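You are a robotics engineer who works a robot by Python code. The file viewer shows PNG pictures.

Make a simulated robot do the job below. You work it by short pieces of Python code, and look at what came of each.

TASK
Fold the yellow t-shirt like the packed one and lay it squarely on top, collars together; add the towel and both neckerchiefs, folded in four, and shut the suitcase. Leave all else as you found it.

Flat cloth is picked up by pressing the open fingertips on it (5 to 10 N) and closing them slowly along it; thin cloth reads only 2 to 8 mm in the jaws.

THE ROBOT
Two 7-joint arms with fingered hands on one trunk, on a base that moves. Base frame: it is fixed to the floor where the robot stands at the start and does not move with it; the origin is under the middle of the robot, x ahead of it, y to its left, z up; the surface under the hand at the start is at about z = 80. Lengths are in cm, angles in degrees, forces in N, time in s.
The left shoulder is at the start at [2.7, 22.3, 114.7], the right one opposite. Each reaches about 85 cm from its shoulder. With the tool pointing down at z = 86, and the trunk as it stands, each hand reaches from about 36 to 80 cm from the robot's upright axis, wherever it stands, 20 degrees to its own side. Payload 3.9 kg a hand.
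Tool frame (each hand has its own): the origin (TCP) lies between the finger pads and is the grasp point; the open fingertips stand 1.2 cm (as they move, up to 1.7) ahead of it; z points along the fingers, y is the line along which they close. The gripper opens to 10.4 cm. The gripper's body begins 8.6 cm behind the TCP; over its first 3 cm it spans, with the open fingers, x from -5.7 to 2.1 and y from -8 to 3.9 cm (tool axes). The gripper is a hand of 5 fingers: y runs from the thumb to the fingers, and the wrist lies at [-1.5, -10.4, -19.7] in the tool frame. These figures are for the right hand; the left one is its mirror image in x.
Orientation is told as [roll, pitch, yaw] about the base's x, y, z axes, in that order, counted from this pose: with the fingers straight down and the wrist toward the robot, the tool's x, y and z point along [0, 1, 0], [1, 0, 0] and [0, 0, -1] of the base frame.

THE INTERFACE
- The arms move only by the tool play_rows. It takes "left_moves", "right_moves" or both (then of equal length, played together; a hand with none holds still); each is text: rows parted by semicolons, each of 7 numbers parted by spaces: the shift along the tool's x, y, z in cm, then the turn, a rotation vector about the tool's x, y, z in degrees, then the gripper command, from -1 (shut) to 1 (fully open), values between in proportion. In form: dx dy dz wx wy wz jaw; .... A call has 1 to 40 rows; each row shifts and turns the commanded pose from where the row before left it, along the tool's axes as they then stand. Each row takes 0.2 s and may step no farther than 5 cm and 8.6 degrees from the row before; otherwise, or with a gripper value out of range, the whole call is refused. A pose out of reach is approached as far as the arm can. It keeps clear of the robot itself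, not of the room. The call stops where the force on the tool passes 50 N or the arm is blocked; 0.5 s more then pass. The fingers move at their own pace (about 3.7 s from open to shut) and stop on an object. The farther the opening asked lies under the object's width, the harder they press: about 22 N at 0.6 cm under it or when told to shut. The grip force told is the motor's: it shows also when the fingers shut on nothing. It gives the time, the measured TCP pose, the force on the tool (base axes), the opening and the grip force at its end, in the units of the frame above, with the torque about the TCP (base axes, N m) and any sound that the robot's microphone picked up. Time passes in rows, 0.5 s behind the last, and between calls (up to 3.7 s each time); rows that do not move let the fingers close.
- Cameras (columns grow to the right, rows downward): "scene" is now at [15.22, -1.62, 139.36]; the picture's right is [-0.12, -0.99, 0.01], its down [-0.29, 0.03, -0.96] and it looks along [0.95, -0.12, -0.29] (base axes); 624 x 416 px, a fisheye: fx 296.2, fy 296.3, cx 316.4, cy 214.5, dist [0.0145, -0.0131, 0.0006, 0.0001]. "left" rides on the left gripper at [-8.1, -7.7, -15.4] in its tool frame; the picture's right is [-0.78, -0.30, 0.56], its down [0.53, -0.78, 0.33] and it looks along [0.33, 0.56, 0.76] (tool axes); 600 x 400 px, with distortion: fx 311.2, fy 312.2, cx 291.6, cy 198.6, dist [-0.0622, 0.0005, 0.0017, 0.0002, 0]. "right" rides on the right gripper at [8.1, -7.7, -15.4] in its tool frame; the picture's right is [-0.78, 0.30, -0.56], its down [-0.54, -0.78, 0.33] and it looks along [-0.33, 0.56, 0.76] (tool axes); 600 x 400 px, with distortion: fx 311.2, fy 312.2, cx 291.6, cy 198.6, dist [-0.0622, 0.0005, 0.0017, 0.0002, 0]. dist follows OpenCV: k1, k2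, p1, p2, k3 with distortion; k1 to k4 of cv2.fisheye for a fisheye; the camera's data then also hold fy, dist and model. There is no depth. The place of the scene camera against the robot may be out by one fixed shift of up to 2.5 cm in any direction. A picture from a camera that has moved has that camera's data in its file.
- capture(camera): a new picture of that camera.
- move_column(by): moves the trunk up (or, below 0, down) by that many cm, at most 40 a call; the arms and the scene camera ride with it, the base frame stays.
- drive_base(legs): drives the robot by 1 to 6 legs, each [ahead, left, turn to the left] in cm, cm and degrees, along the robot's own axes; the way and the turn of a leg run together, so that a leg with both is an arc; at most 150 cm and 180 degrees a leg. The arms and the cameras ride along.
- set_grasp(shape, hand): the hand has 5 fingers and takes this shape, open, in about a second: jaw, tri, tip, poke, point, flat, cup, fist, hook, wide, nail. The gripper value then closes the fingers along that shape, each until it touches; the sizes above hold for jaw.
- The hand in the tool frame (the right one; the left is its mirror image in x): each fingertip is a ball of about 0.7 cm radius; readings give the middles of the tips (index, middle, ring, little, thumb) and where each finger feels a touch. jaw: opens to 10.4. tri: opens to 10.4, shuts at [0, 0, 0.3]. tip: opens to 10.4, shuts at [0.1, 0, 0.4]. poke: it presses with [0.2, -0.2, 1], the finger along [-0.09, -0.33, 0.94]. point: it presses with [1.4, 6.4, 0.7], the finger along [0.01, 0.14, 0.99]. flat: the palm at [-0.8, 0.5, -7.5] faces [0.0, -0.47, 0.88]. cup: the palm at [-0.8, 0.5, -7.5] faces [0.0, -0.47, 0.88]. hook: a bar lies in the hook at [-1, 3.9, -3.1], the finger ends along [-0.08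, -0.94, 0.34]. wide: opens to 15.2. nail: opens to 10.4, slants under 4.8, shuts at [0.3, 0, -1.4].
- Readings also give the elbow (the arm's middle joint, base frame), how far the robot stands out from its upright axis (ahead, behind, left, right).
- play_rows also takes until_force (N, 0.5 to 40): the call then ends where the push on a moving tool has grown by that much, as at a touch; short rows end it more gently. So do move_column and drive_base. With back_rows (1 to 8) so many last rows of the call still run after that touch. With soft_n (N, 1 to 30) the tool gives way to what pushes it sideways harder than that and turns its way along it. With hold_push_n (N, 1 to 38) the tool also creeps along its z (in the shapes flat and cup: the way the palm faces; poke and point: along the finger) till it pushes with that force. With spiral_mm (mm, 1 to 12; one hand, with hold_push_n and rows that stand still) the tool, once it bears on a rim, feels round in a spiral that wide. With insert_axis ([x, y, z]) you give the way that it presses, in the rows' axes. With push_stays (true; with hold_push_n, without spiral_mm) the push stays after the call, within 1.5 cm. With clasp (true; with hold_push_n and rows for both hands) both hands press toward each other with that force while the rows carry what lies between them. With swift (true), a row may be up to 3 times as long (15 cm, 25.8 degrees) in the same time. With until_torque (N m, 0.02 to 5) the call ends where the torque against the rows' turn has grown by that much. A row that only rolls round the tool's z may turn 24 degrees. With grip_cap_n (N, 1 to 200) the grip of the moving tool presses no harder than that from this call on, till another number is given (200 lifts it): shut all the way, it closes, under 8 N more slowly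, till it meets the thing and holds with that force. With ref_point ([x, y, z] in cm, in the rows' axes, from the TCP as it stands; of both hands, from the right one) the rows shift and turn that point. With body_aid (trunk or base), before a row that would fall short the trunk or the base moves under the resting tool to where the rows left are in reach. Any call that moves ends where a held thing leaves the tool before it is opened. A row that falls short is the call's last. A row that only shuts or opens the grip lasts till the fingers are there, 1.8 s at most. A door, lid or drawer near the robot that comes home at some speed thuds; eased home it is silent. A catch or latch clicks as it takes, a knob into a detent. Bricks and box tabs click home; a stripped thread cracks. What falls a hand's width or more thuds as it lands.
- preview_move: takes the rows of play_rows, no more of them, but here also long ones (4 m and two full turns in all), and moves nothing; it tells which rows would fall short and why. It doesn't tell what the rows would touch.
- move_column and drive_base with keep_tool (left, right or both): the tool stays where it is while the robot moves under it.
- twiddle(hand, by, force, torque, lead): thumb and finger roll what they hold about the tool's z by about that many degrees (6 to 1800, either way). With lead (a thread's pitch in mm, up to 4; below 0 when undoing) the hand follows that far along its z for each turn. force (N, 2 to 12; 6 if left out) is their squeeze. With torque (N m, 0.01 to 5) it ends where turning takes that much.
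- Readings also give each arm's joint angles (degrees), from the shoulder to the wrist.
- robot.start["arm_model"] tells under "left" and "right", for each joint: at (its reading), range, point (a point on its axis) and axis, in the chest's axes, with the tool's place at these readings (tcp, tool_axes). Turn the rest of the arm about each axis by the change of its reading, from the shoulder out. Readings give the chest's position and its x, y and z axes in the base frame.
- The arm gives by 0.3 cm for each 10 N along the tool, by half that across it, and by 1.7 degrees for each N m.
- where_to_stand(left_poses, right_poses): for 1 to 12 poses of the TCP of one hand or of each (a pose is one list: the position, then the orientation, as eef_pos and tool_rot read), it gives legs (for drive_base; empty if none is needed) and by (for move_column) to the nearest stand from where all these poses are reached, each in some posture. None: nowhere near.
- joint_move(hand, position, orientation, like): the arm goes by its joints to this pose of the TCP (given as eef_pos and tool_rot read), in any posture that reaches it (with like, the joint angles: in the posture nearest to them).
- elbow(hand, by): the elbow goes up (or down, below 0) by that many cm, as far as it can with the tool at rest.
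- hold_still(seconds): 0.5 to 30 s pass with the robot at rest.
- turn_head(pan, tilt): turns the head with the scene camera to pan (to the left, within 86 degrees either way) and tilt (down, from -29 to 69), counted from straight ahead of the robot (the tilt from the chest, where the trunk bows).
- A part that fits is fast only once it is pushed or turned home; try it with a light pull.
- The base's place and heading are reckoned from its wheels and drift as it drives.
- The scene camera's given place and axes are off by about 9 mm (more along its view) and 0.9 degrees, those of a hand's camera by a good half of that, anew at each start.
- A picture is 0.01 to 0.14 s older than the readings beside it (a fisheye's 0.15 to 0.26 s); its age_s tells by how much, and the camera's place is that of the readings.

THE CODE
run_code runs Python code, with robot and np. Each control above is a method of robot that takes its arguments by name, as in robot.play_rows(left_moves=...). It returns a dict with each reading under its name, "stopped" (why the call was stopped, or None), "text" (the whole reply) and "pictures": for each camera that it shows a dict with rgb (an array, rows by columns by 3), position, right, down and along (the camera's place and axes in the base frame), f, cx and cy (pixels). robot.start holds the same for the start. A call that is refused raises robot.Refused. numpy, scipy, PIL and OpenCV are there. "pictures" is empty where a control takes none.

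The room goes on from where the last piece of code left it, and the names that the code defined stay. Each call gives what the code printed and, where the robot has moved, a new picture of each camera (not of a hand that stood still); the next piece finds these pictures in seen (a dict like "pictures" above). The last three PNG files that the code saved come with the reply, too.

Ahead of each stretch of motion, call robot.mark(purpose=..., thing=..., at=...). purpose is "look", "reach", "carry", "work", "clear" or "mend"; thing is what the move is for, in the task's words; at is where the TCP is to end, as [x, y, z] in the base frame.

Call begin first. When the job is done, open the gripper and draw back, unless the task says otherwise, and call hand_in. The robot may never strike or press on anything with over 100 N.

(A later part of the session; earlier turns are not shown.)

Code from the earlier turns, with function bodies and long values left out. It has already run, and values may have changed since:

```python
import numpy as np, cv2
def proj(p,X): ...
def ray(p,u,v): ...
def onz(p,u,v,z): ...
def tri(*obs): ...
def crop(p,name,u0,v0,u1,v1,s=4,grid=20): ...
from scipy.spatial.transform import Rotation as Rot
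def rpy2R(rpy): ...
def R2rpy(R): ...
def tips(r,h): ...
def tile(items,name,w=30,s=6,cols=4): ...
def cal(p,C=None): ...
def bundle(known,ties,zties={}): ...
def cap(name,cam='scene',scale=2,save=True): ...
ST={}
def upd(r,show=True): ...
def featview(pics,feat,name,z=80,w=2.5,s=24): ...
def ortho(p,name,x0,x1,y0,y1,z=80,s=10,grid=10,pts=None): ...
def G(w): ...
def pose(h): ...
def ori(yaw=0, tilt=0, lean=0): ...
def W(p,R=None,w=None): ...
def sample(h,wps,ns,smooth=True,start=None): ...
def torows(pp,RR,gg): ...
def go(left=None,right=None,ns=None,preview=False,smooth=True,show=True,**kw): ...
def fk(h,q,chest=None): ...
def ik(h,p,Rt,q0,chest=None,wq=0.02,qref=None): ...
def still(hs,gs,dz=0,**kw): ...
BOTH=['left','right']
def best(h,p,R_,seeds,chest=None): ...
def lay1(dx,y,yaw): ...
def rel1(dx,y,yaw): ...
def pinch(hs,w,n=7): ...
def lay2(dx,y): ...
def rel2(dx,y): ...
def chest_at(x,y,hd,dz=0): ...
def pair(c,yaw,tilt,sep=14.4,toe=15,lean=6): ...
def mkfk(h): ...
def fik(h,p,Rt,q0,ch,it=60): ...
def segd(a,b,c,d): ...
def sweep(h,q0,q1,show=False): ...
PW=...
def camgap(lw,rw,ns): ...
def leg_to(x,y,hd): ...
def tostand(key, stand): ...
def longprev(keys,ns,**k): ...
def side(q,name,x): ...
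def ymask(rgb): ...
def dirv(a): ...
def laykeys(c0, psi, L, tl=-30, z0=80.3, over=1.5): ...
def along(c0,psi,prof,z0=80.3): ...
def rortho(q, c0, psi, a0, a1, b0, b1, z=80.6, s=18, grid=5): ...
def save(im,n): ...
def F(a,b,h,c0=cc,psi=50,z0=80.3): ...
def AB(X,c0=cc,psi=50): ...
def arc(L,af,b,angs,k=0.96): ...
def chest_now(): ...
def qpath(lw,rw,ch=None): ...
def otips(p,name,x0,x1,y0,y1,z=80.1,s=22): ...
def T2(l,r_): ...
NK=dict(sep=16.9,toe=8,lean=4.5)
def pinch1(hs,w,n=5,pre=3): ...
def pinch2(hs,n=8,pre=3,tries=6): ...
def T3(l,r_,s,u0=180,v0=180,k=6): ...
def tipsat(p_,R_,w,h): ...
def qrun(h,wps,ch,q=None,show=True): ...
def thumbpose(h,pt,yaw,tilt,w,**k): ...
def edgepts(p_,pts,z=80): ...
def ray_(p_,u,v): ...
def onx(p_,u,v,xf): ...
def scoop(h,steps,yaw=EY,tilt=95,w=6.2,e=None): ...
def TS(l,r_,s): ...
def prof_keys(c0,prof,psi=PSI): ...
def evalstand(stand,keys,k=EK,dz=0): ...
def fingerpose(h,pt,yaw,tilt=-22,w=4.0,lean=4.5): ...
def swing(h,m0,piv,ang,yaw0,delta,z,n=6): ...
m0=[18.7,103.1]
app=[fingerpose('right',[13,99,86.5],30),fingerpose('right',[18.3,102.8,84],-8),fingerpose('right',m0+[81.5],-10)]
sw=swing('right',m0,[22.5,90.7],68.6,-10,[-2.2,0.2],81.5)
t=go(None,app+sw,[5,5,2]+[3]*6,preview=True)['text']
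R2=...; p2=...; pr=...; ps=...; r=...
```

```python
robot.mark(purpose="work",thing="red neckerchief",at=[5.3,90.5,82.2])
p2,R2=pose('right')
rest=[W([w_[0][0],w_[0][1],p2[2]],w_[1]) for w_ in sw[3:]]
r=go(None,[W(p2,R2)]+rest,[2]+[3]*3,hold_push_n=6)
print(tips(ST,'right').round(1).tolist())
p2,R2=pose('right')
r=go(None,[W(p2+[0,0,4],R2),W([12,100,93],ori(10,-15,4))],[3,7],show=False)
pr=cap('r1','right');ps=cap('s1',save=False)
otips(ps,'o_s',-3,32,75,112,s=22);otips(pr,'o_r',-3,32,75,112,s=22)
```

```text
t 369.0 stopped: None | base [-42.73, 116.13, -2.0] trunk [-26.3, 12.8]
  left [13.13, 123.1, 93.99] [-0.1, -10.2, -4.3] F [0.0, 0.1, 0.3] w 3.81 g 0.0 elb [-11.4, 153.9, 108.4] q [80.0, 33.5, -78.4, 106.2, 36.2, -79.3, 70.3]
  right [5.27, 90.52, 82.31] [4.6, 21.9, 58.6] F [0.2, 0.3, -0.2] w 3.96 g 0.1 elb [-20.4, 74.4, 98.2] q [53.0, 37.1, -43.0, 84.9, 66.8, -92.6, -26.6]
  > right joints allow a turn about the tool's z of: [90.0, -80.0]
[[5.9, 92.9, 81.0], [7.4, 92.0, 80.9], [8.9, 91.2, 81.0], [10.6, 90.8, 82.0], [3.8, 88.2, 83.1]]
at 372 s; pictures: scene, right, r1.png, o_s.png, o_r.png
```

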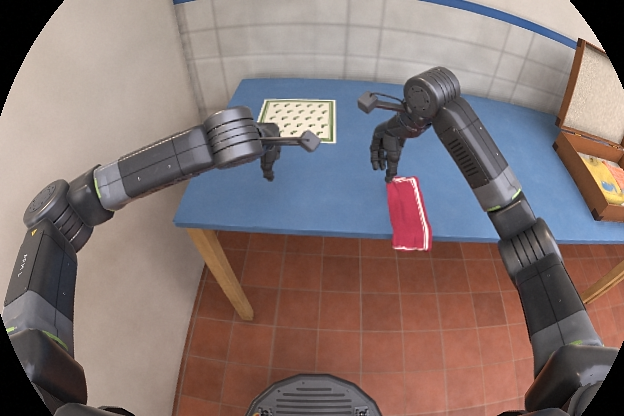

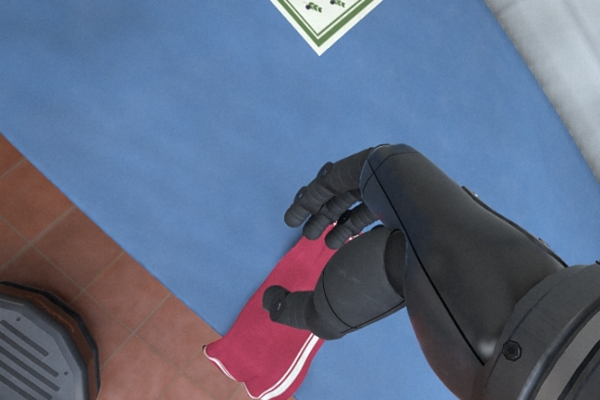

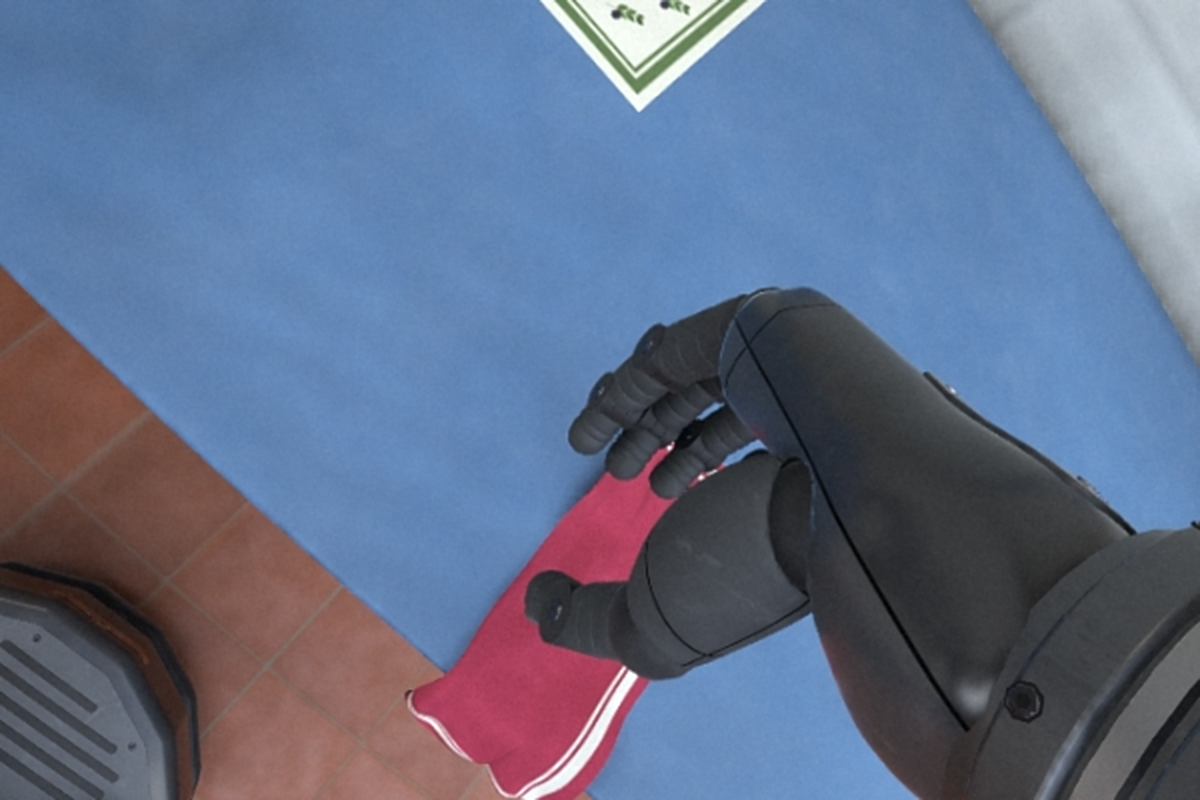

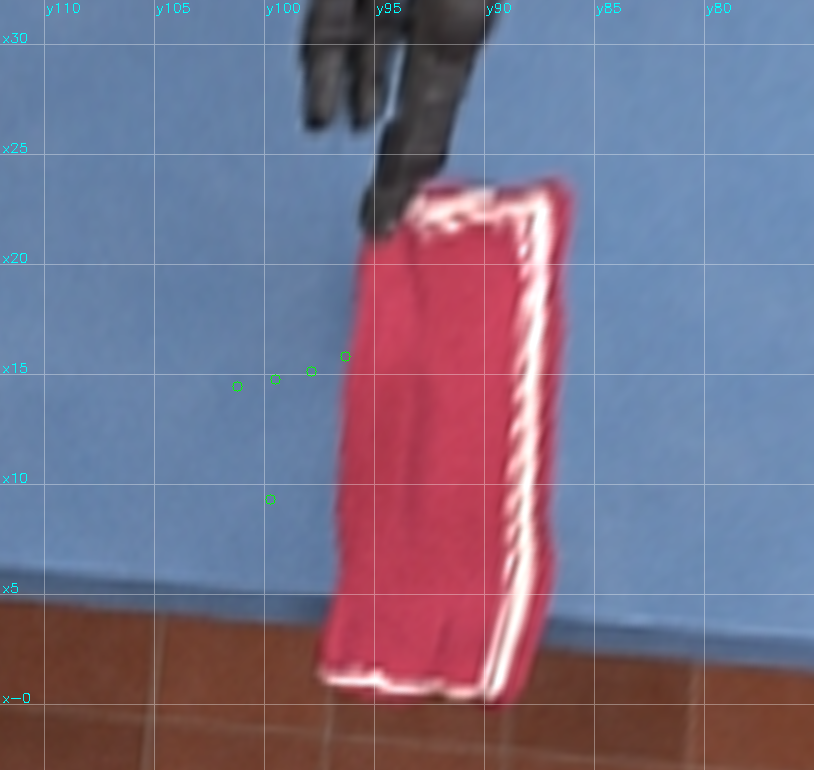

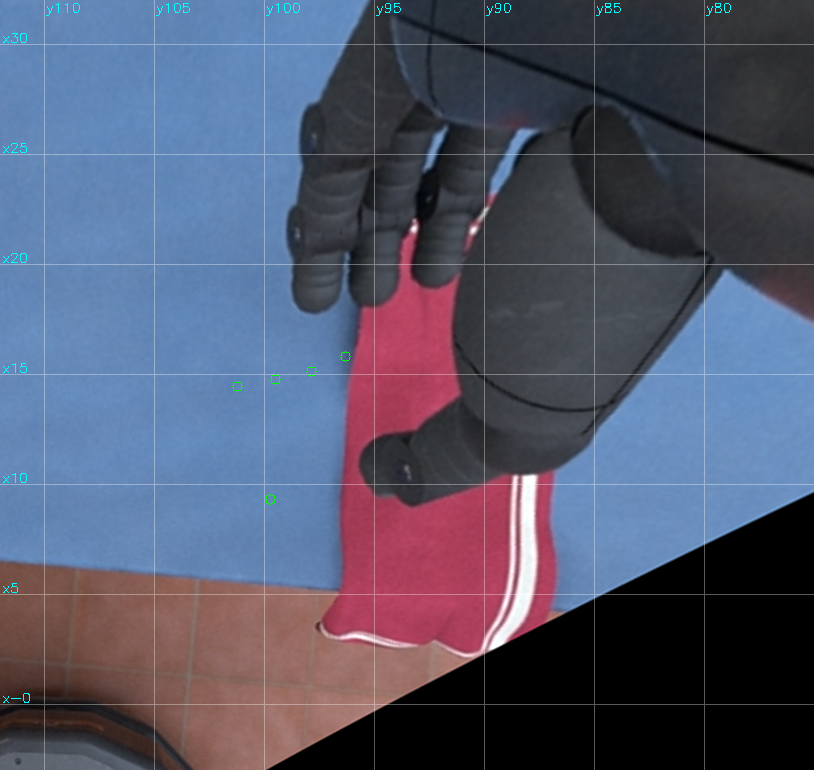

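```python
robot.mark(purpose="reach",thing="white neckerchief",at=[40,120,84])
leg=leg_to(-28,115,-2);print(leg)
r=upd(robot.drive_base(legs=[leg]))
pl=cap('l1','left',save=False);pr=cap('r1','right',save=False);ps=cap('s1',save=False)
otips(ps,'o_s',0,70,80,145,s=12);otips(pl,'o_l',25,70,98,142,s=18);otips(pr,'o_r',25,70,98,142,s=18)
```

```text
[14.8, -0.6, 0.0]
t 373.7 stopped: None | base [-28.19, 115.01, -2.3] trunk [-26.3, 12.8]
  left [28.02, 121.94, 94.0] [-0.2, -10.2, -4.4] F [0.3, 0.3, 0.1] w 3.81 g 0.0 elb [3.6, 152.8, 108.4] q [80.0, 33.5, -78.4, 106.4, 36.2, -79.4, 70.3]
  right [26.9, 98.87, 92.96] [4.0, 15.0, 9.7] F [0.4, 0.2, -0.6] w 3.96 g 0.1 elb [0.3, 79.5, 100.8] q [63.7, 24.3, -41.2, 86.6, 48.4, -98.3, 28.6]
at 374 s; pictures: scene, right, left, o_s.png, o_l.png, o_r.png
```

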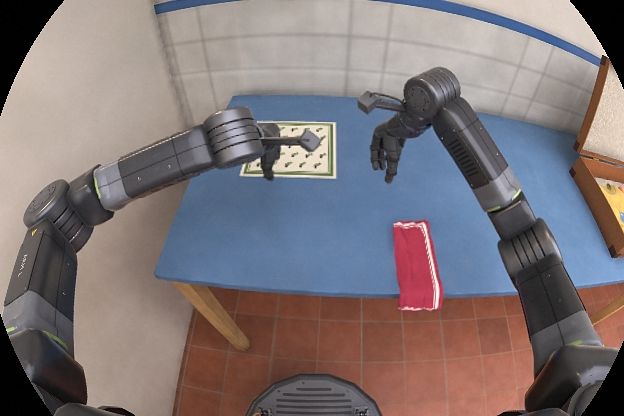

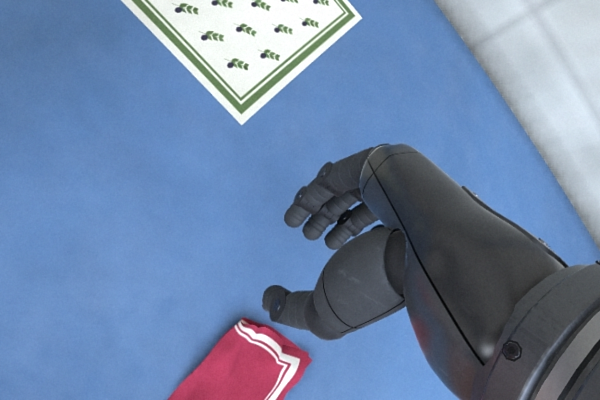

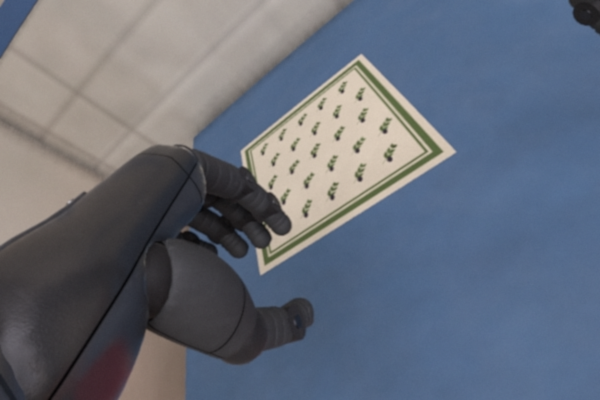

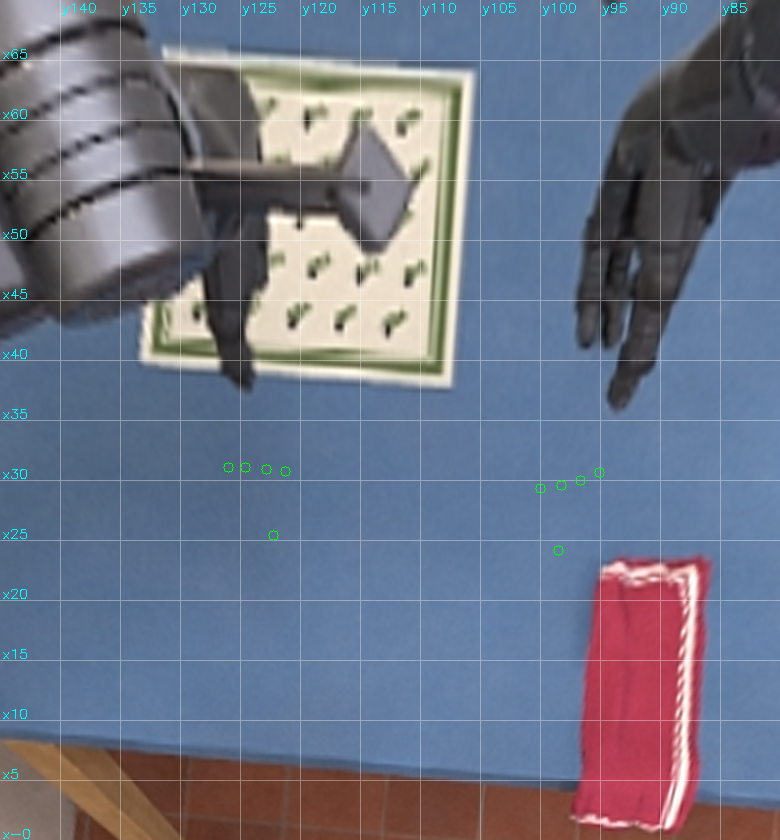

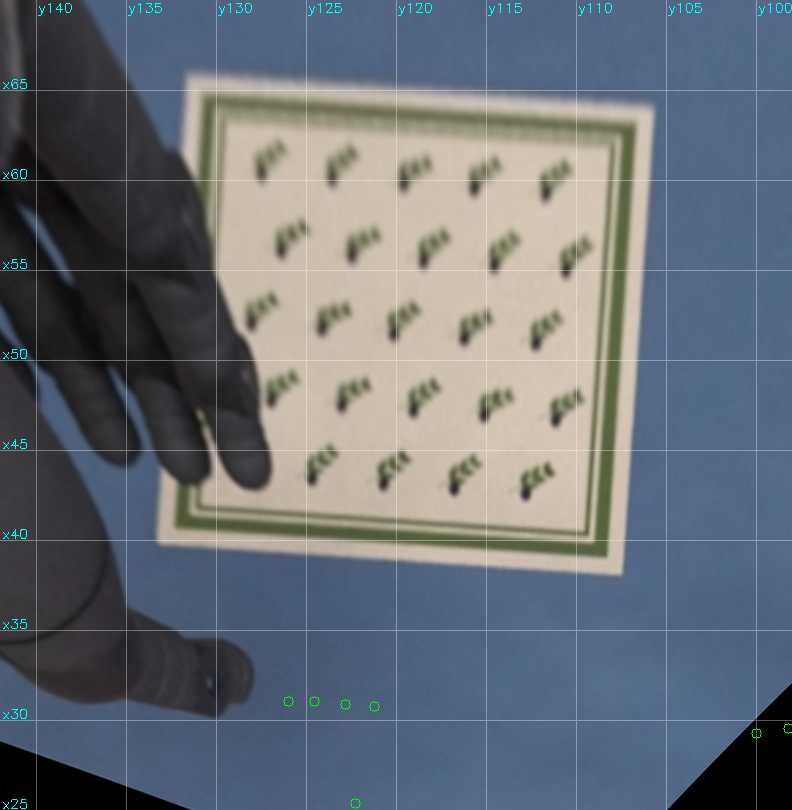

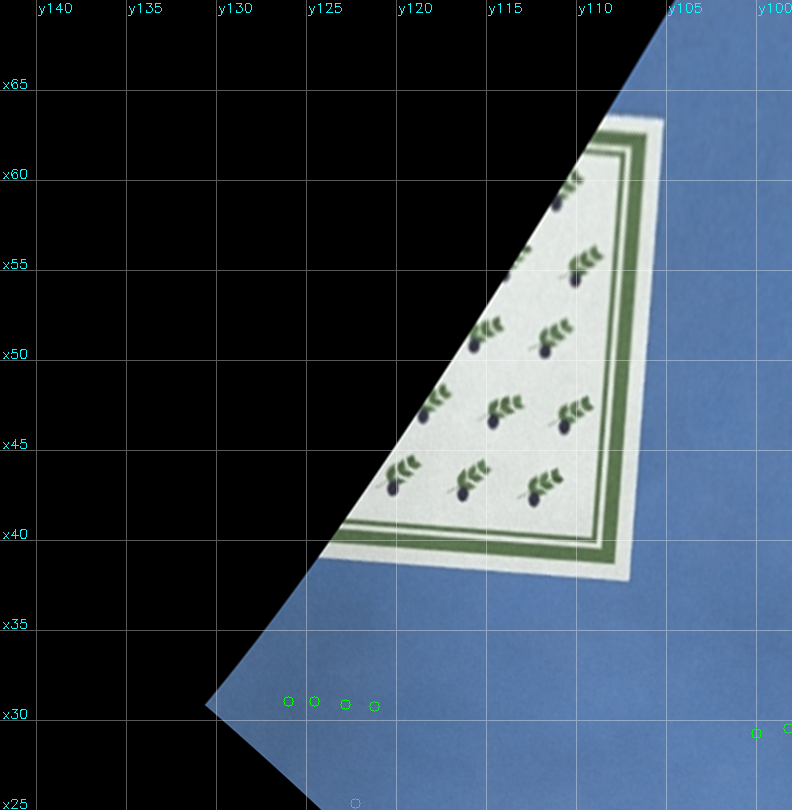

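```python
def pairfing(mid,yaw,tilt,w,**k):
    q=pair([0,0,0],yaw,tilt,**k)
    m=np.mean([q[h][0]+q[h][1]@np.array([-1.1*s,w/2+0.7,0.47]) for h,s in (('left',-1),('right',1))],0)
    return (list(np.array(mid,float)-m),yaw,tilt)
d=dirv(-4.3);M0=np.array([38.8,120.3,0])+d*5.6
kA=[pairfing(M0-d*4+[0,-2,86.5],-4,-8,5,**NK),pairfing(M0+[0,0,81.3],-4.2,-13,5,**NK)]
kB=[pairfing(M0-d*s+[0,0,81.3],-4.3,t,5,**NK) for s,t in ((12,-17),(24,-22),(35.9,-24))]
lw,rw=PW(kA+kB,w=5.0,**NK);qpath(lw,rw)
print(camgap(lw[:2],rw[:2],[7,5]));print(tipsat(lw[1][0],lw[1][1],5,'left').round(1),tipsat(lw[-1][0],lw[-1][1],5,'left').round(1),tipsat(rw[-1][0],rw[-1][1],5,'right').round(1))
t=go(lw,rw,[7,5,7,7,7],preview=True)['text']
```

```text
left [ 37.8 126.8  87.5] [ 81.  26. -79.  63.  68. -61.  30.] 0.0 49.0 elb [  6. 149. 109.]
left [ 41.9 128.5  82.6] [ 81.  11. -76.  26.  78. -58.   6.] 0.0 24.0 elb [  7. 140. 108.]
left [ 30.  129.4  82.8] [ 78.  35. -83.  76.  71. -65.  36.] 0.0 50.0 elb [  3. 153. 107.]
left [ 18.2 130.3  83. ] [ 77.  48. -86. 104.  70. -69.  51.] 0.0 40.0 elb [ -1. 159. 108.]
left [  6.4 131.2  83.1] [ 75.  59. -90. 128.  64. -71.  65.] 0.0 16.0 elb [ -6. 164. 109.]
right [ 36.6 110.   87.5] [ 73.   9. -60.  58.  45. -73.  38.] 0.0 32.0 elb [  5.  89. 104.]
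right [ 40.7 111.7  82.6] [ 82. -14. -66.   3.  62. -55.  14.] 0.82 1.0 elb [  5. 101. 109.]
right [ 28.8 112.6  82.8] [ 170.  -23.  -14.    2.  113. -115. -172.] 147.61 0.0 elb [-21. 106. 144.]
right [ 16.9 113.5  83. ] [ 170.  -23.  -44.    2.   83. -108. -172.] 150.43 0.0 elb [-20. 107. 144.]
right [  5.1 114.4  83.1] [ 170.  -23.  -44.    2.   83. -106. -172.] 149.33 0.0 elb [-20. 107. 144.]
[11.2  9.9  8.6  7.5  6.6  5.8  5.4  5.5  5.4  5.3  5.3  5.3  5.5]
[[ 44.7 127.3  81.5]
 [ 45.  128.9  81.3]
 [ 45.5 130.6  81.6]
 [ 46.1 132.1  82.6]
 [ 38.7 129.2  83. ]] [[  9.  129.9  81.6]
 [  9.3 131.6  81.3]
 [  9.8 133.3  81.5]
 [ 10.6 134.8  82.4]
 [  3.4 131.9  84.2]] [[  7.9 115.2  81.6]
 [  7.9 113.5  81.3]
 [  8.2 111.8  81.5]
 [  8.8 110.2  82.4]
 [  2.  114.1  84.2]]
right hand would fall short: row 12 (row 12: the arm is stretched; short by 0.5 cm and 1.0 degrees; another posture of the arm reaches the last pose; with body_aid the robot looks for a place from which the rows are in reach)
left fingertips at the last pose, as now bent (base frame): [[8.6, 130.0, 81.8], [8.8, 131.6, 81.6], [9.4, 133.3, 81.7], [10.3, 134.8, 82.5], [3.8, 131.8, 84.0]]
right fingertips at the last pose, as now bent (base frame): [[7.5, 115.2, 81.7], [7.5, 113.6, 81.5], [7.8, 111.8, 81.6], [8.4, 110.2, 82.5], [2.5, 114.2, 83.9]]
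at 374 s; pictures: scene
```

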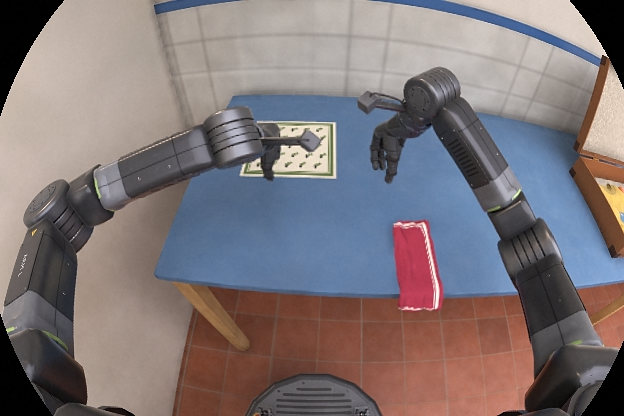

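```python
WW=8.5
kA=[pairfing(M0-d*4+[0,-2,86],-4,-4,WW,**NK),pairfing(M0+[0,0,81.3],-4.2,-7,WW,**NK)]
kB=[pairfing(M0-d*s+[0,0,81.3],-4.3,t,WW,**NK) for s,t in ((12,-13),(24,-19),(35.9,-22))]
lw,rw=PW(kA+kB,w=WW,**NK);qpath(lw,rw)
gp=camgap(lw[:2],rw[:2],[7,5]);print(gp.min());print(tipsat(lw[1][0],lw[1][1],WW,'left').round(1))
t=go(lw,rw,[7,5,7,7,7],preview=True)['text']
if 'every row is in reach' in t and gp.min()>5:
    robot.mark(purpose="reach",thing="white neckerchief",at=[round(v,1) for v in kA[1][0]])
    r=go(lw[:2],rw[:2],[7,5],show=False);print(r['stopped'])
    robot.mark(purpose="work",thing="white neckerchief",at=[round(v,1) for v in kB[0][0]])
    (p1,R1),(p2,R2)=pose('left'),pose('right')
    r=go([W(p1,R1),lw[2]],[W(p2,R2),rw[2]],[4,10],hold_push_n=5.5)
    for h in BOTH: print(h,tips(ST,h).round(1).tolist())
    pl=cap('l1','left',save=False);pr=cap('r1','right',save=False);ps=cap('s1',save=False)
    otips(pl,'o_l',15,60,98,142,s=18);otips(ps,'o_s',15,60,98,142,s=18)
```

```text
left [ 36.  127.   86.9] [ 79.  31. -79.  74.  61. -59.  38.] 0.0 54.0 elb [  4. 151. 108.]
left [ 40.1 128.7  82.4] [ 77.  23. -79.  51.  69. -54.  22.] 0.0 46.0 elb [  6. 147. 106.]
left [ 28.3 129.6  82.9] [ 76.  39. -82.  86.  65. -63.  42.] 0.0 52.0 elb [  2. 156. 107.]
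left [ 16.5 130.5  83.4] [ 76.  51. -85. 110.  65. -69.  55.] 0.0 34.0 elb [ -2. 161. 108.]
left [  4.7 131.3  83.7] [ 74.  61. -88. 133.  61. -72.  68.] 0.0 11.0 elb [ -7. 164. 109.]
right [ 34.8 110.1  86.9] [ 68.  12. -60.  69.  39. -73.  43.] 0.0 35.0 elb [  3.  86. 102.]
right [ 38.8 111.8  82.4] [ 74.   2. -68.  43.  49. -61.  37.] 0.0 25.0 elb [  5.  92. 104.]
right [ 27.  112.7  82.9] [ 73.  17. -77.  80.  52. -74.  59.] 0.0 40.0 elb [  3.  84. 104.]
right [ 15.2 113.6  83.4] [ 77.  24. -88. 103.  58. -78.  78.] 0.0 37.0 elb [  3.  80. 106.]
right [  3.5 114.5  83.7] [ 84.  24. -99. 123.  59. -79. 101.] 0.0 21.0 elb [  4.  80. 109.]
5.3
[[ 44.7 127.   81.5]
 [ 45.  128.7  81.3]
 [ 45.5 130.3  81.6]
 [ 46.  131.9  82.7]
 [ 35.1 129.7  82.7]]
every row is in reach
left fingertips at the last pose, as now bent (base frame): [[7.0, 130.2, 82.4], [7.3, 131.8, 82.2], [7.8, 133.5, 82.4], [8.7, 135.0, 83.2], [2.1, 132.0, 84.4]]
right fingertips at the last pose, as now bent (base frame): [[5.8, 115.3, 82.3], [5.9, 113.6, 82.1], [6.2, 111.9, 82.2], [6.7, 110.3, 83.1], [0.8, 114.3, 84.3]]
None
t 380.6 stopped: None | base [-28.2, 115.01, -2.3] trunk [-26.3, 12.8]
  left [28.19, 129.57, 82.49] [-6.5, 12.1, -12.2] F [0.0, -0.1, 0.5] w 8.71 g 0.2 elb [0.9, 155.3, 104.5] q [70.2, 38.6, -73.9, 86.3, 61.3, -66.3, 40.0]
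  right [26.91, 112.77, 82.43] [6.1, 12.3, 3.8] F [0.4, 0.5, 0.1] w 8.69 g 0.1 elb [-0.2, 88.7, 95.2] q [54.7, 7.9, -48.5, 79.5, 30.1, -87.2, 43.0]
  > left joints allow a turn about the tool's z of: [90.0, -120.0]
  > right joints allow a turn about the tool's z of: [80.0, -90.0]
left [[32.8, 127.9, 81.0], [32.9, 129.7, 80.9], [33.5, 131.3, 81.1], [33.8, 132.7, 82.4], [23.2, 130.6, 83.3]]
right [[31.6, 113.8, 81.0], [31.6, 112.0, 81.0], [31.9, 110.3, 81.1], [32.2, 108.8, 82.4], [22.0, 112.4, 83.2]]
at 381 s; pictures: scene, right, left, o_l.png, o_s.png
```

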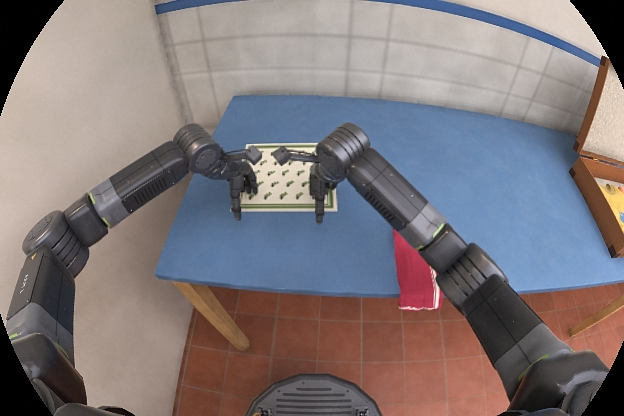

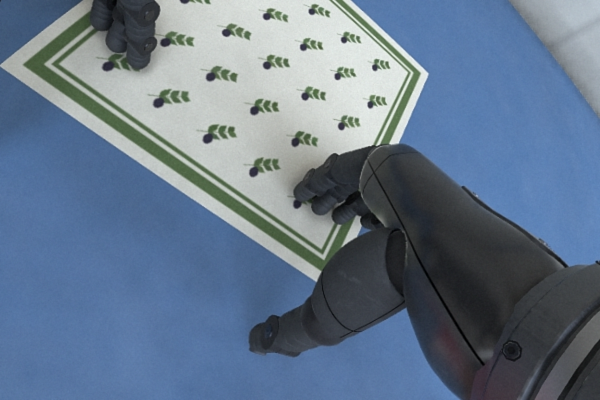

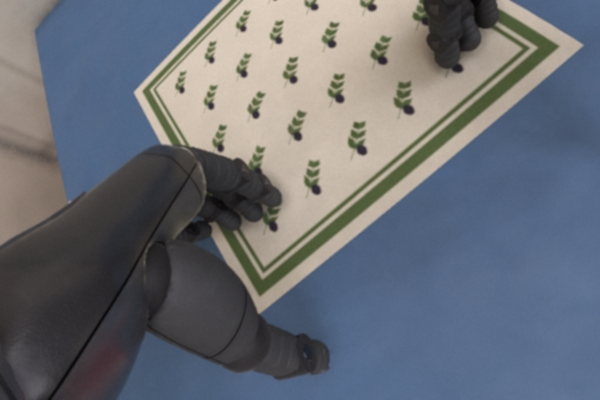

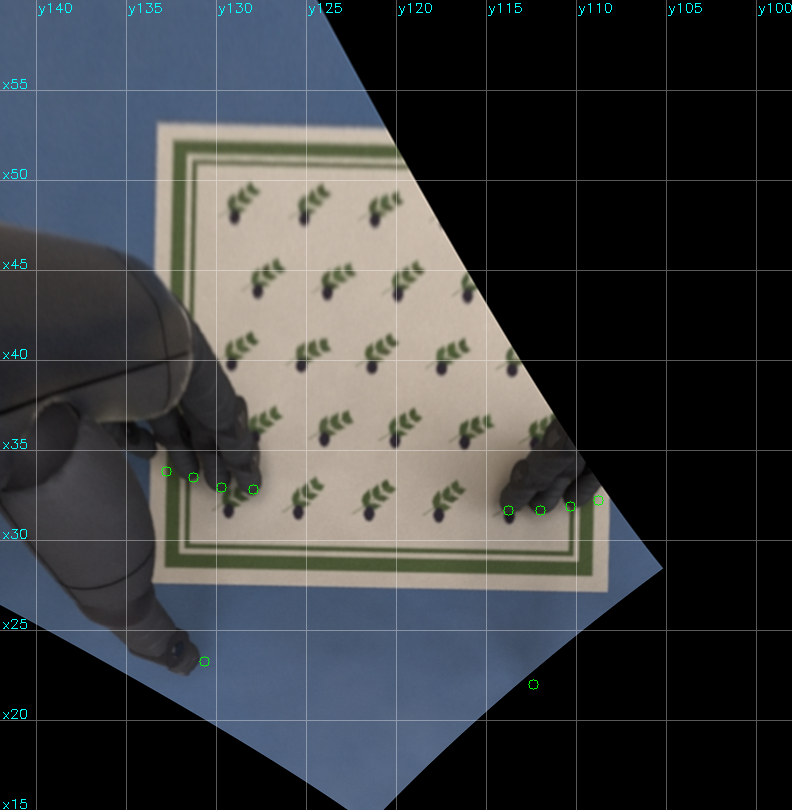

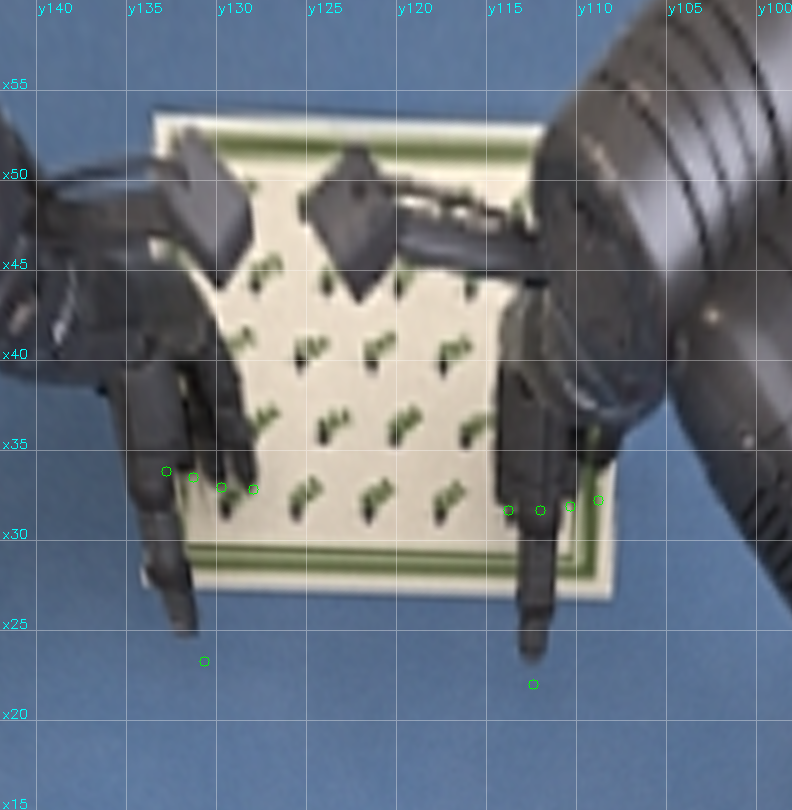

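```python
(p1,R1),(p2,R2)=pose('left'),pose('right')
def endpose(h,shift,tilt,yaw):
    s=1 if h=='right' else -1;T=np.array([-1.1*s,WW/2+0.7,0.47])
    p_,R_=pose(h);m=p_+R_@T+shift
    Rn=pair([0,0,0],yaw,tilt,**NK)[h][1]
    return W(m-Rn@T,Rn)
lw=[W(p1,R1),endpose('left',[-23.4,1.8,0],-22,-5.5)];rw=[W(p2,R2),endpose('right',[-24.3,1.85,0],-22,-5.5)]
robot.mark(purpose="work",thing="white neckerchief",at=[4.3,123,83.2])
r=go(lw,rw,[3,18],hold_push_n=6.5)
for h in BOTH: print(h,tips(ST,h).round(1).tolist())
(p1,R1),(p2,R2)=pose('left'),pose('right')
lw,rw=PW([([8,123,88],-4.4,-12)],w=7,**NK)
r=go([W(p1+[0.2,0,1.8],R1)]+lw,[W(p2+[0.2,0,1.8],R2)]+rw,[2,4],show=False)
pl=cap('l1','left',save=False);pr=cap('r1','right',save=False);ps=cap('s1',save=False)
otips(pl,'o_l',-3,32,102,142,s=20);otips(pr,'o_r',-3,32,102,142,s=20);otips(ps,'o_s',-3,32,82,142,s=16)
```

```text
t 385.3 stopped: None | base [-28.2, 115.01, -2.3] trunk [-26.3, 12.8]
  left [5.25, 131.6, 83.82] [-7.5, 21.0, -14.2] F [-0.1, 0.6, 0.4] w 8.73 g 0.0 elb [-8.1, 164.1, 105.4] q [60.8, 59.8, -72.7, 131.6, 60.2, -78.1, 61.5]
  right [2.97, 114.78, 83.59] [8.0, 21.0, 3.2] F [0.3, 0.3, -0.6] w 8.69 g 0.0 elb [-8.3, 87.2, 87.8] q [35.6, 11.4, -52.6, 123.9, 27.8, -115.6, 65.8]
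  > left joints allow a turn about the tool's z of: [220.0, -110.0]
  > right joints allow a turn about the tool's z of: [90.0, -240.0]
left [[9.5, 129.9, 81.6], [9.8, 131.5, 81.5], [10.3, 133.2, 81.6], [10.9, 134.6, 83.0], [0.5, 132.8, 85.4]]
right [[7.5, 115.7, 81.5], [7.6, 114.1, 81.3], [7.6, 112.3, 81.4], [8.1, 110.7, 82.7], [-1.8, 114.4, 85.1]]
at 387 s; pictures: scene, right, left, o_l.png, o_r.png, o_s.png
```

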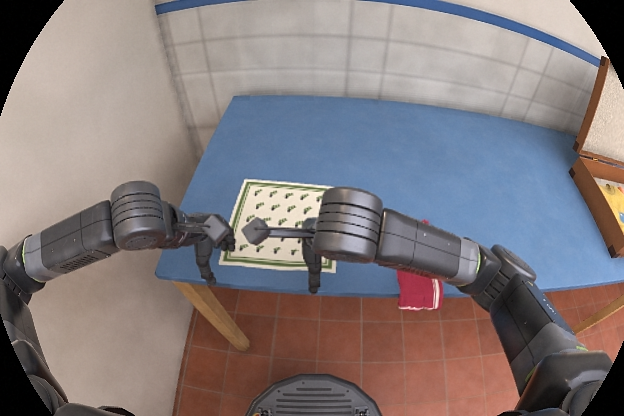

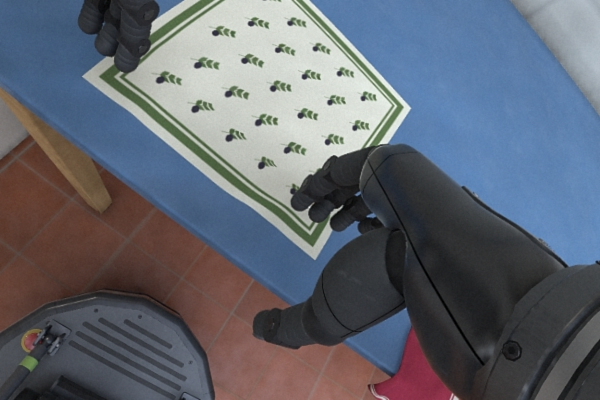

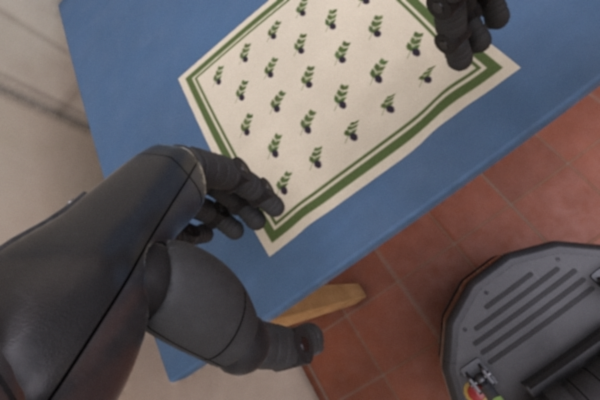

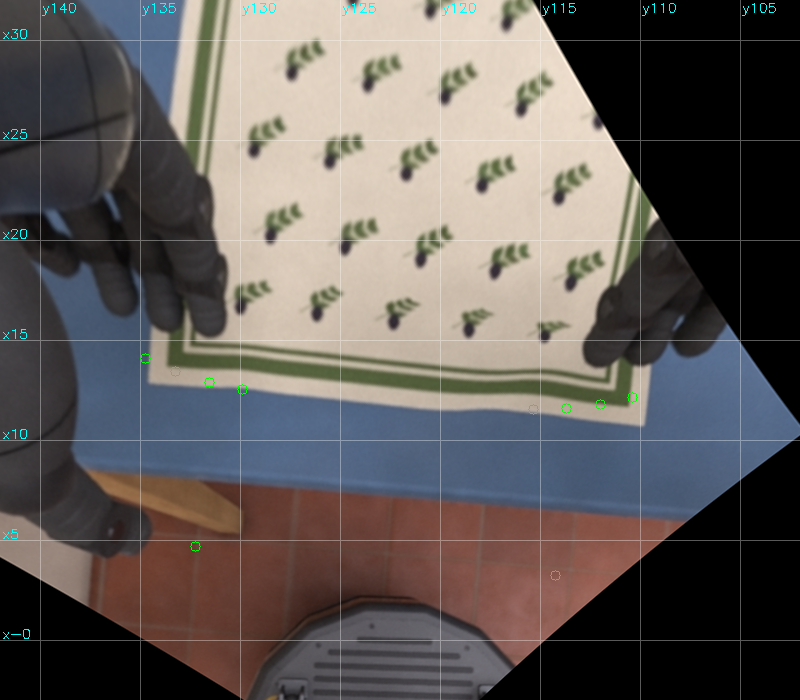

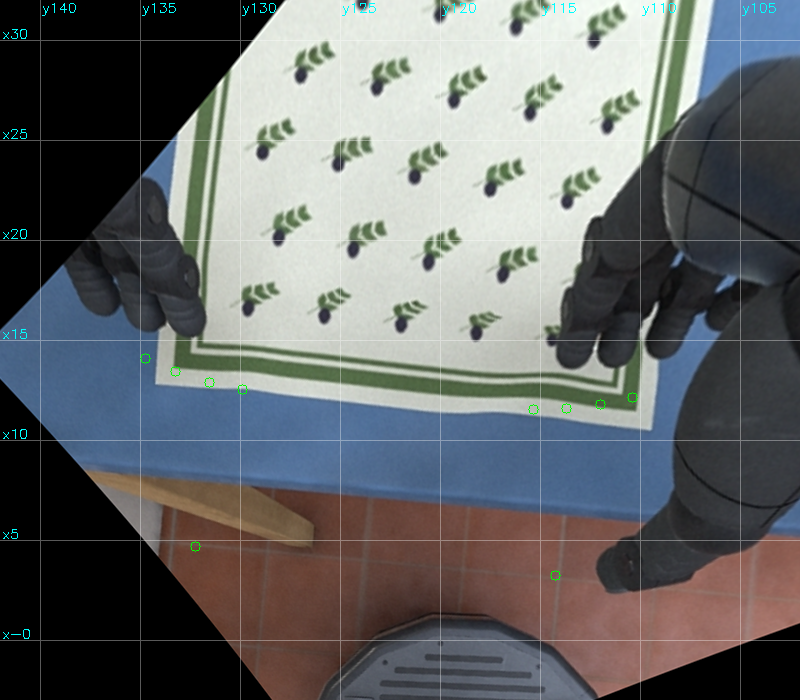

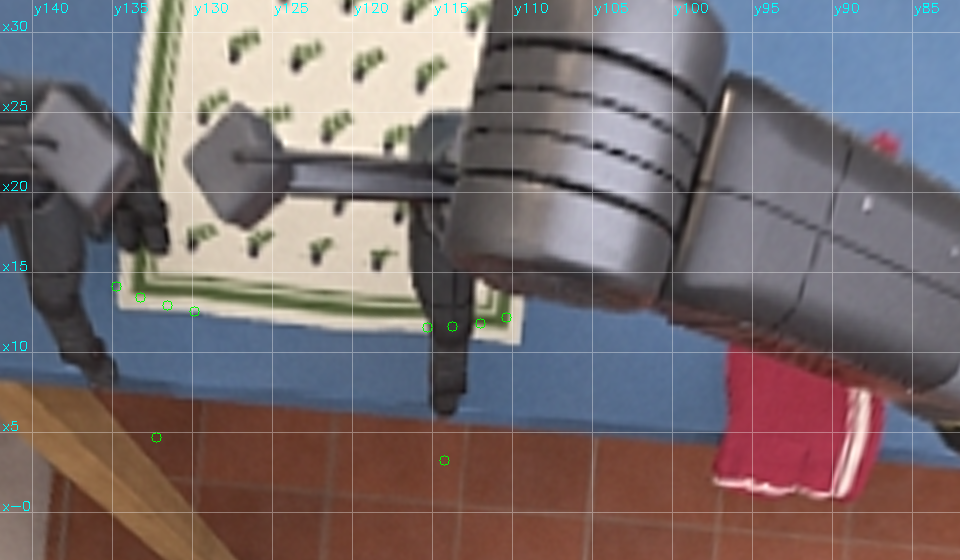

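```python
def scoopkeys(e,yaw=-4.4,tilt=95):
    d=dirv(yaw);c=np.array([e[0],e[1],0])
    return [(list(c+d*s+[0,0,z]),yaw,t) for s,z,t in ((5,83,13),(1,87,35),(-3.5,85.3,60),(-5.3,81.5,81),(-5,78.5,tilt),(0.7,78,tilt),(-2,80.4,tilt),(-0.5,88,78),(3,97,62),(7,108,42))]
for st in [(-42.7,116,-2),(-42.7,112,-3),(-42.7,108,-4),(-40,110,-4),(-45,110,-4)]:
    print(st,evalstand(st,scoopkeys((7.3,123.2))),evalstand(st,scoopkeys((5.6,102))))
```

```text
(-42.7, 116, -2) [(16, np.float64(0.0), -52, 87), (20, np.float64(0.0), -61, 84)] [(18, np.float64(0.0), -60, 85), (17, np.float64(0.0), -55, 87)]
(-42.7, 112, -3) [(13, np.float64(0.0), -51, 88), (16, np.float64(0.0), -63, 84)] [(18, np.float64(0.0), -59, 85), (17, np.float64(0.0), -57, 86)]
(-42.7, 108, -4) [(9, np.float64(0.0), -44, 89), (2, np.float64(0.0), -66, 85)] [(17, np.float64(0.0), -59, 85), (19, np.float64(0.0), -58, 86)]
(-40, 110, -4) [(13, np.float64(0.0), -50, 88), (15, np.float64(0.0), -64, 83)] [(15, np.float64(0.0), -59, 84), (13, np.float64(0.0), -58, 86)]
(-45, 110, -4) [(8, np.float64(0.0), -45, 89), (3, np.float64(0.3), -65, 85)] [(19, np.float64(0.0), -59, 85), (22, np.float64(0.0), -56, 86)]
at 387 s; pictures: none, as the robot has not moved
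```

```python
robot.mark(purpose="reach",thing="white neckerchief",at=[8,123,88])
leg=leg_to(-42.7,115.5,-2);print(leg)
r=upd(robot.drive_base(legs=[leg],keep_tool='both'))
pl=cap('l1','left',save=False);pr=cap('r1','right',save=False);ps=cap('s1',save=False)
otips(pl,'o_l',-3,40,102,142,s=18);otips(pr,'o_r',-3,40,102,142,s=18);otips(ps,'o_s',-3,42,82,142,s=16)
```

```text
[-14.5, -0.1, 0.3]
t 390.8 stopped: None | base [-43.43, 115.57, -2.1] trunk [-26.3, 12.8]
  left [8.64, 131.36, 87.9] [-6.2, 11.6, -12.7] F [-0.1, 0.2, 0.2] w 6.89 g 0.1 elb [-16.2, 159.4, 106.1] q [71.0, 46.1, -69.4, 101.8, 62.4, -74.4, 44.9]
  right [7.35, 114.56, 87.94] [6.2, 11.5, 3.8] F [0.3, -0.1, -0.7] w 6.97 g 0.0 elb [-13.0, 85.4, 99.3] q [63.2, 15.1, -60.0, 94.7, 41.0, -92.9, 59.0]
at 391 s; pictures: scene, o_l.png, o_r.png, o_s.png
```

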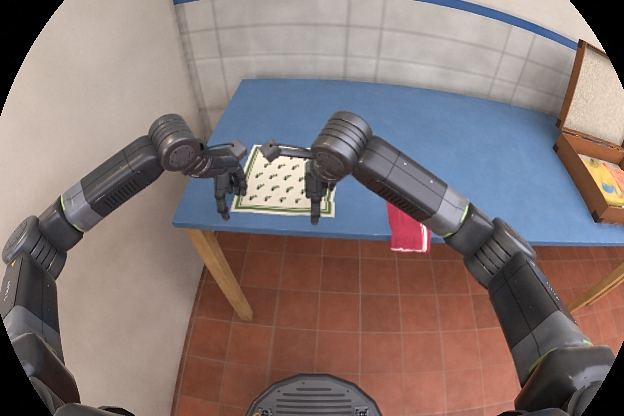

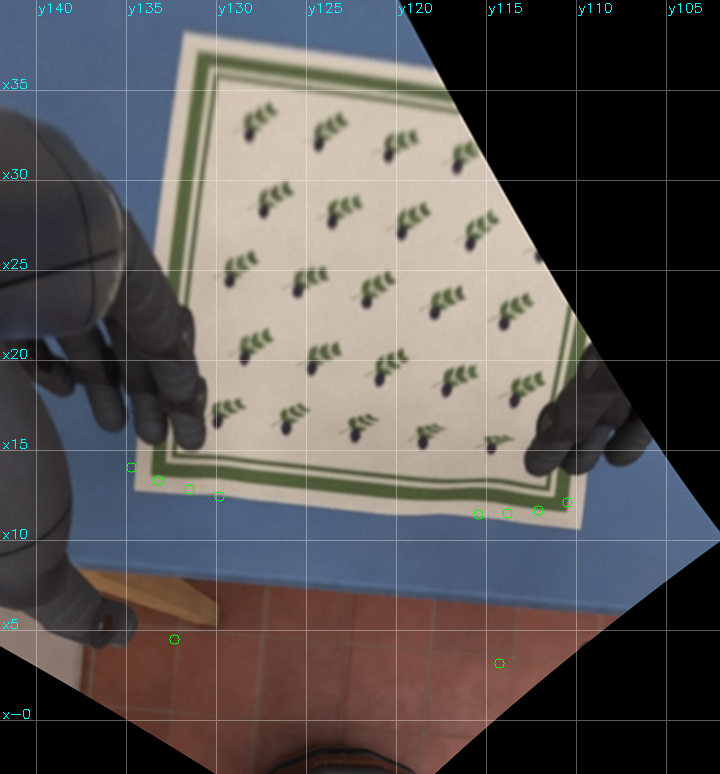

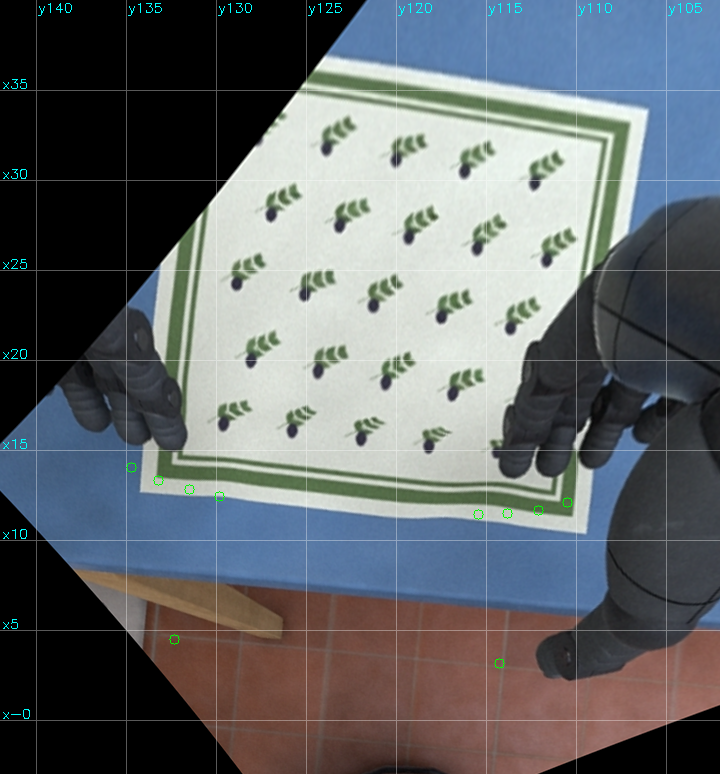

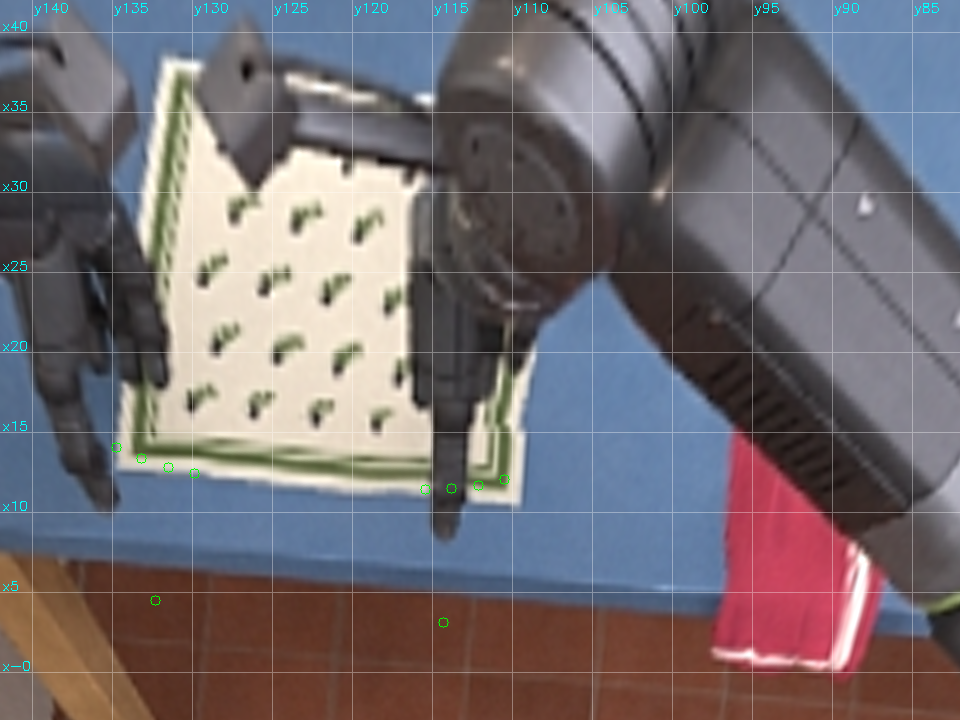

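```python
l0=thumbpose('left',[17.9,130.9,81.0],-4.7,13,6.2,**NK);r0=thumbpose('right',[16.4,113.1,81.0],-4.7,13,6.2,**NK)
up=lambda w_,dx,dz:W(w_[0]+[dx,0,dz],w_[1],w_[2])
lw=[up(l0,-1,2.5),l0];rw=[up(r0,-1,2.5),r0]
gp=camgap(lw,rw,[6,4]);print(gp.min());qpath(lw,rw)
if gp.min()>5:
    robot.mark(purpose="work",thing="white neckerchief",at=[12.5,122.7,82.2])
    r=go(lw,rw,[6,4])
    for h in BOTH: print(h,tips(ST,h).round(2).tolist())
```

```text
5.4
left [ 20.5 130.1  84.6] [ 64.  40. -70.  89.  35. -48.  48.] 0.0 55.0 elb [-15. 157. 102.]
left [ 21.5 130.1  82.1] [ 63.  38. -71.  84.  34. -45.  47.] 0.0 60.0 elb [-15. 156. 101.]
right [ 19.1 113.3  84.6] [ 64.  16. -70.  82.  18. -66.  62.] 0.0 39.0 elb [-13.  85.  99.]
right [ 20.1 113.3  82.1] [ 64.  15. -74.  77.  18. -61.  65.] 0.0 38.0 elb [-13.  86.  99.]
t 393.2 stopped: None | base [-43.42, 115.57, -2.1] trunk [-26.3, 12.8]
  left [21.49, 130.07, 82.19] [-2.4, -13.4, -13.0] F [-0.1, 0.2, 1.1] w 6.25 g 0.2 elb [-15.2, 155.5, 101.3] q [62.5, 37.6, -70.2, 84.1, 34.1, -45.4, 46.3]
  right [20.13, 113.36, 82.15] [2.8, -13.4, 3.6] F [0.1, -0.1, 0.8] w 6.18 g 0.0 elb [-13.8, 86.5, 97.4] q [59.8, 13.4, -66.6, 77.5, 15.0, -62.3, 59.2]
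  > left joints allow a turn about the tool's z of: [20.0, -130.0]
  > right joints allow a turn about the tool's z of: [80.0, -100.0]
left [[25.09, 128.61, 82.66], [25.46, 130.2, 82.74], [25.92, 131.99, 82.8], [26.09, 133.39, 84.11], [17.86, 130.83, 81.04]]
right [[23.79, 114.23, 82.69], [23.97, 112.55, 82.65], [24.09, 110.73, 82.97], [24.13, 109.26, 84.09], [16.37, 113.11, 80.98]]
at 393 s; pictures: scene, right, left
```

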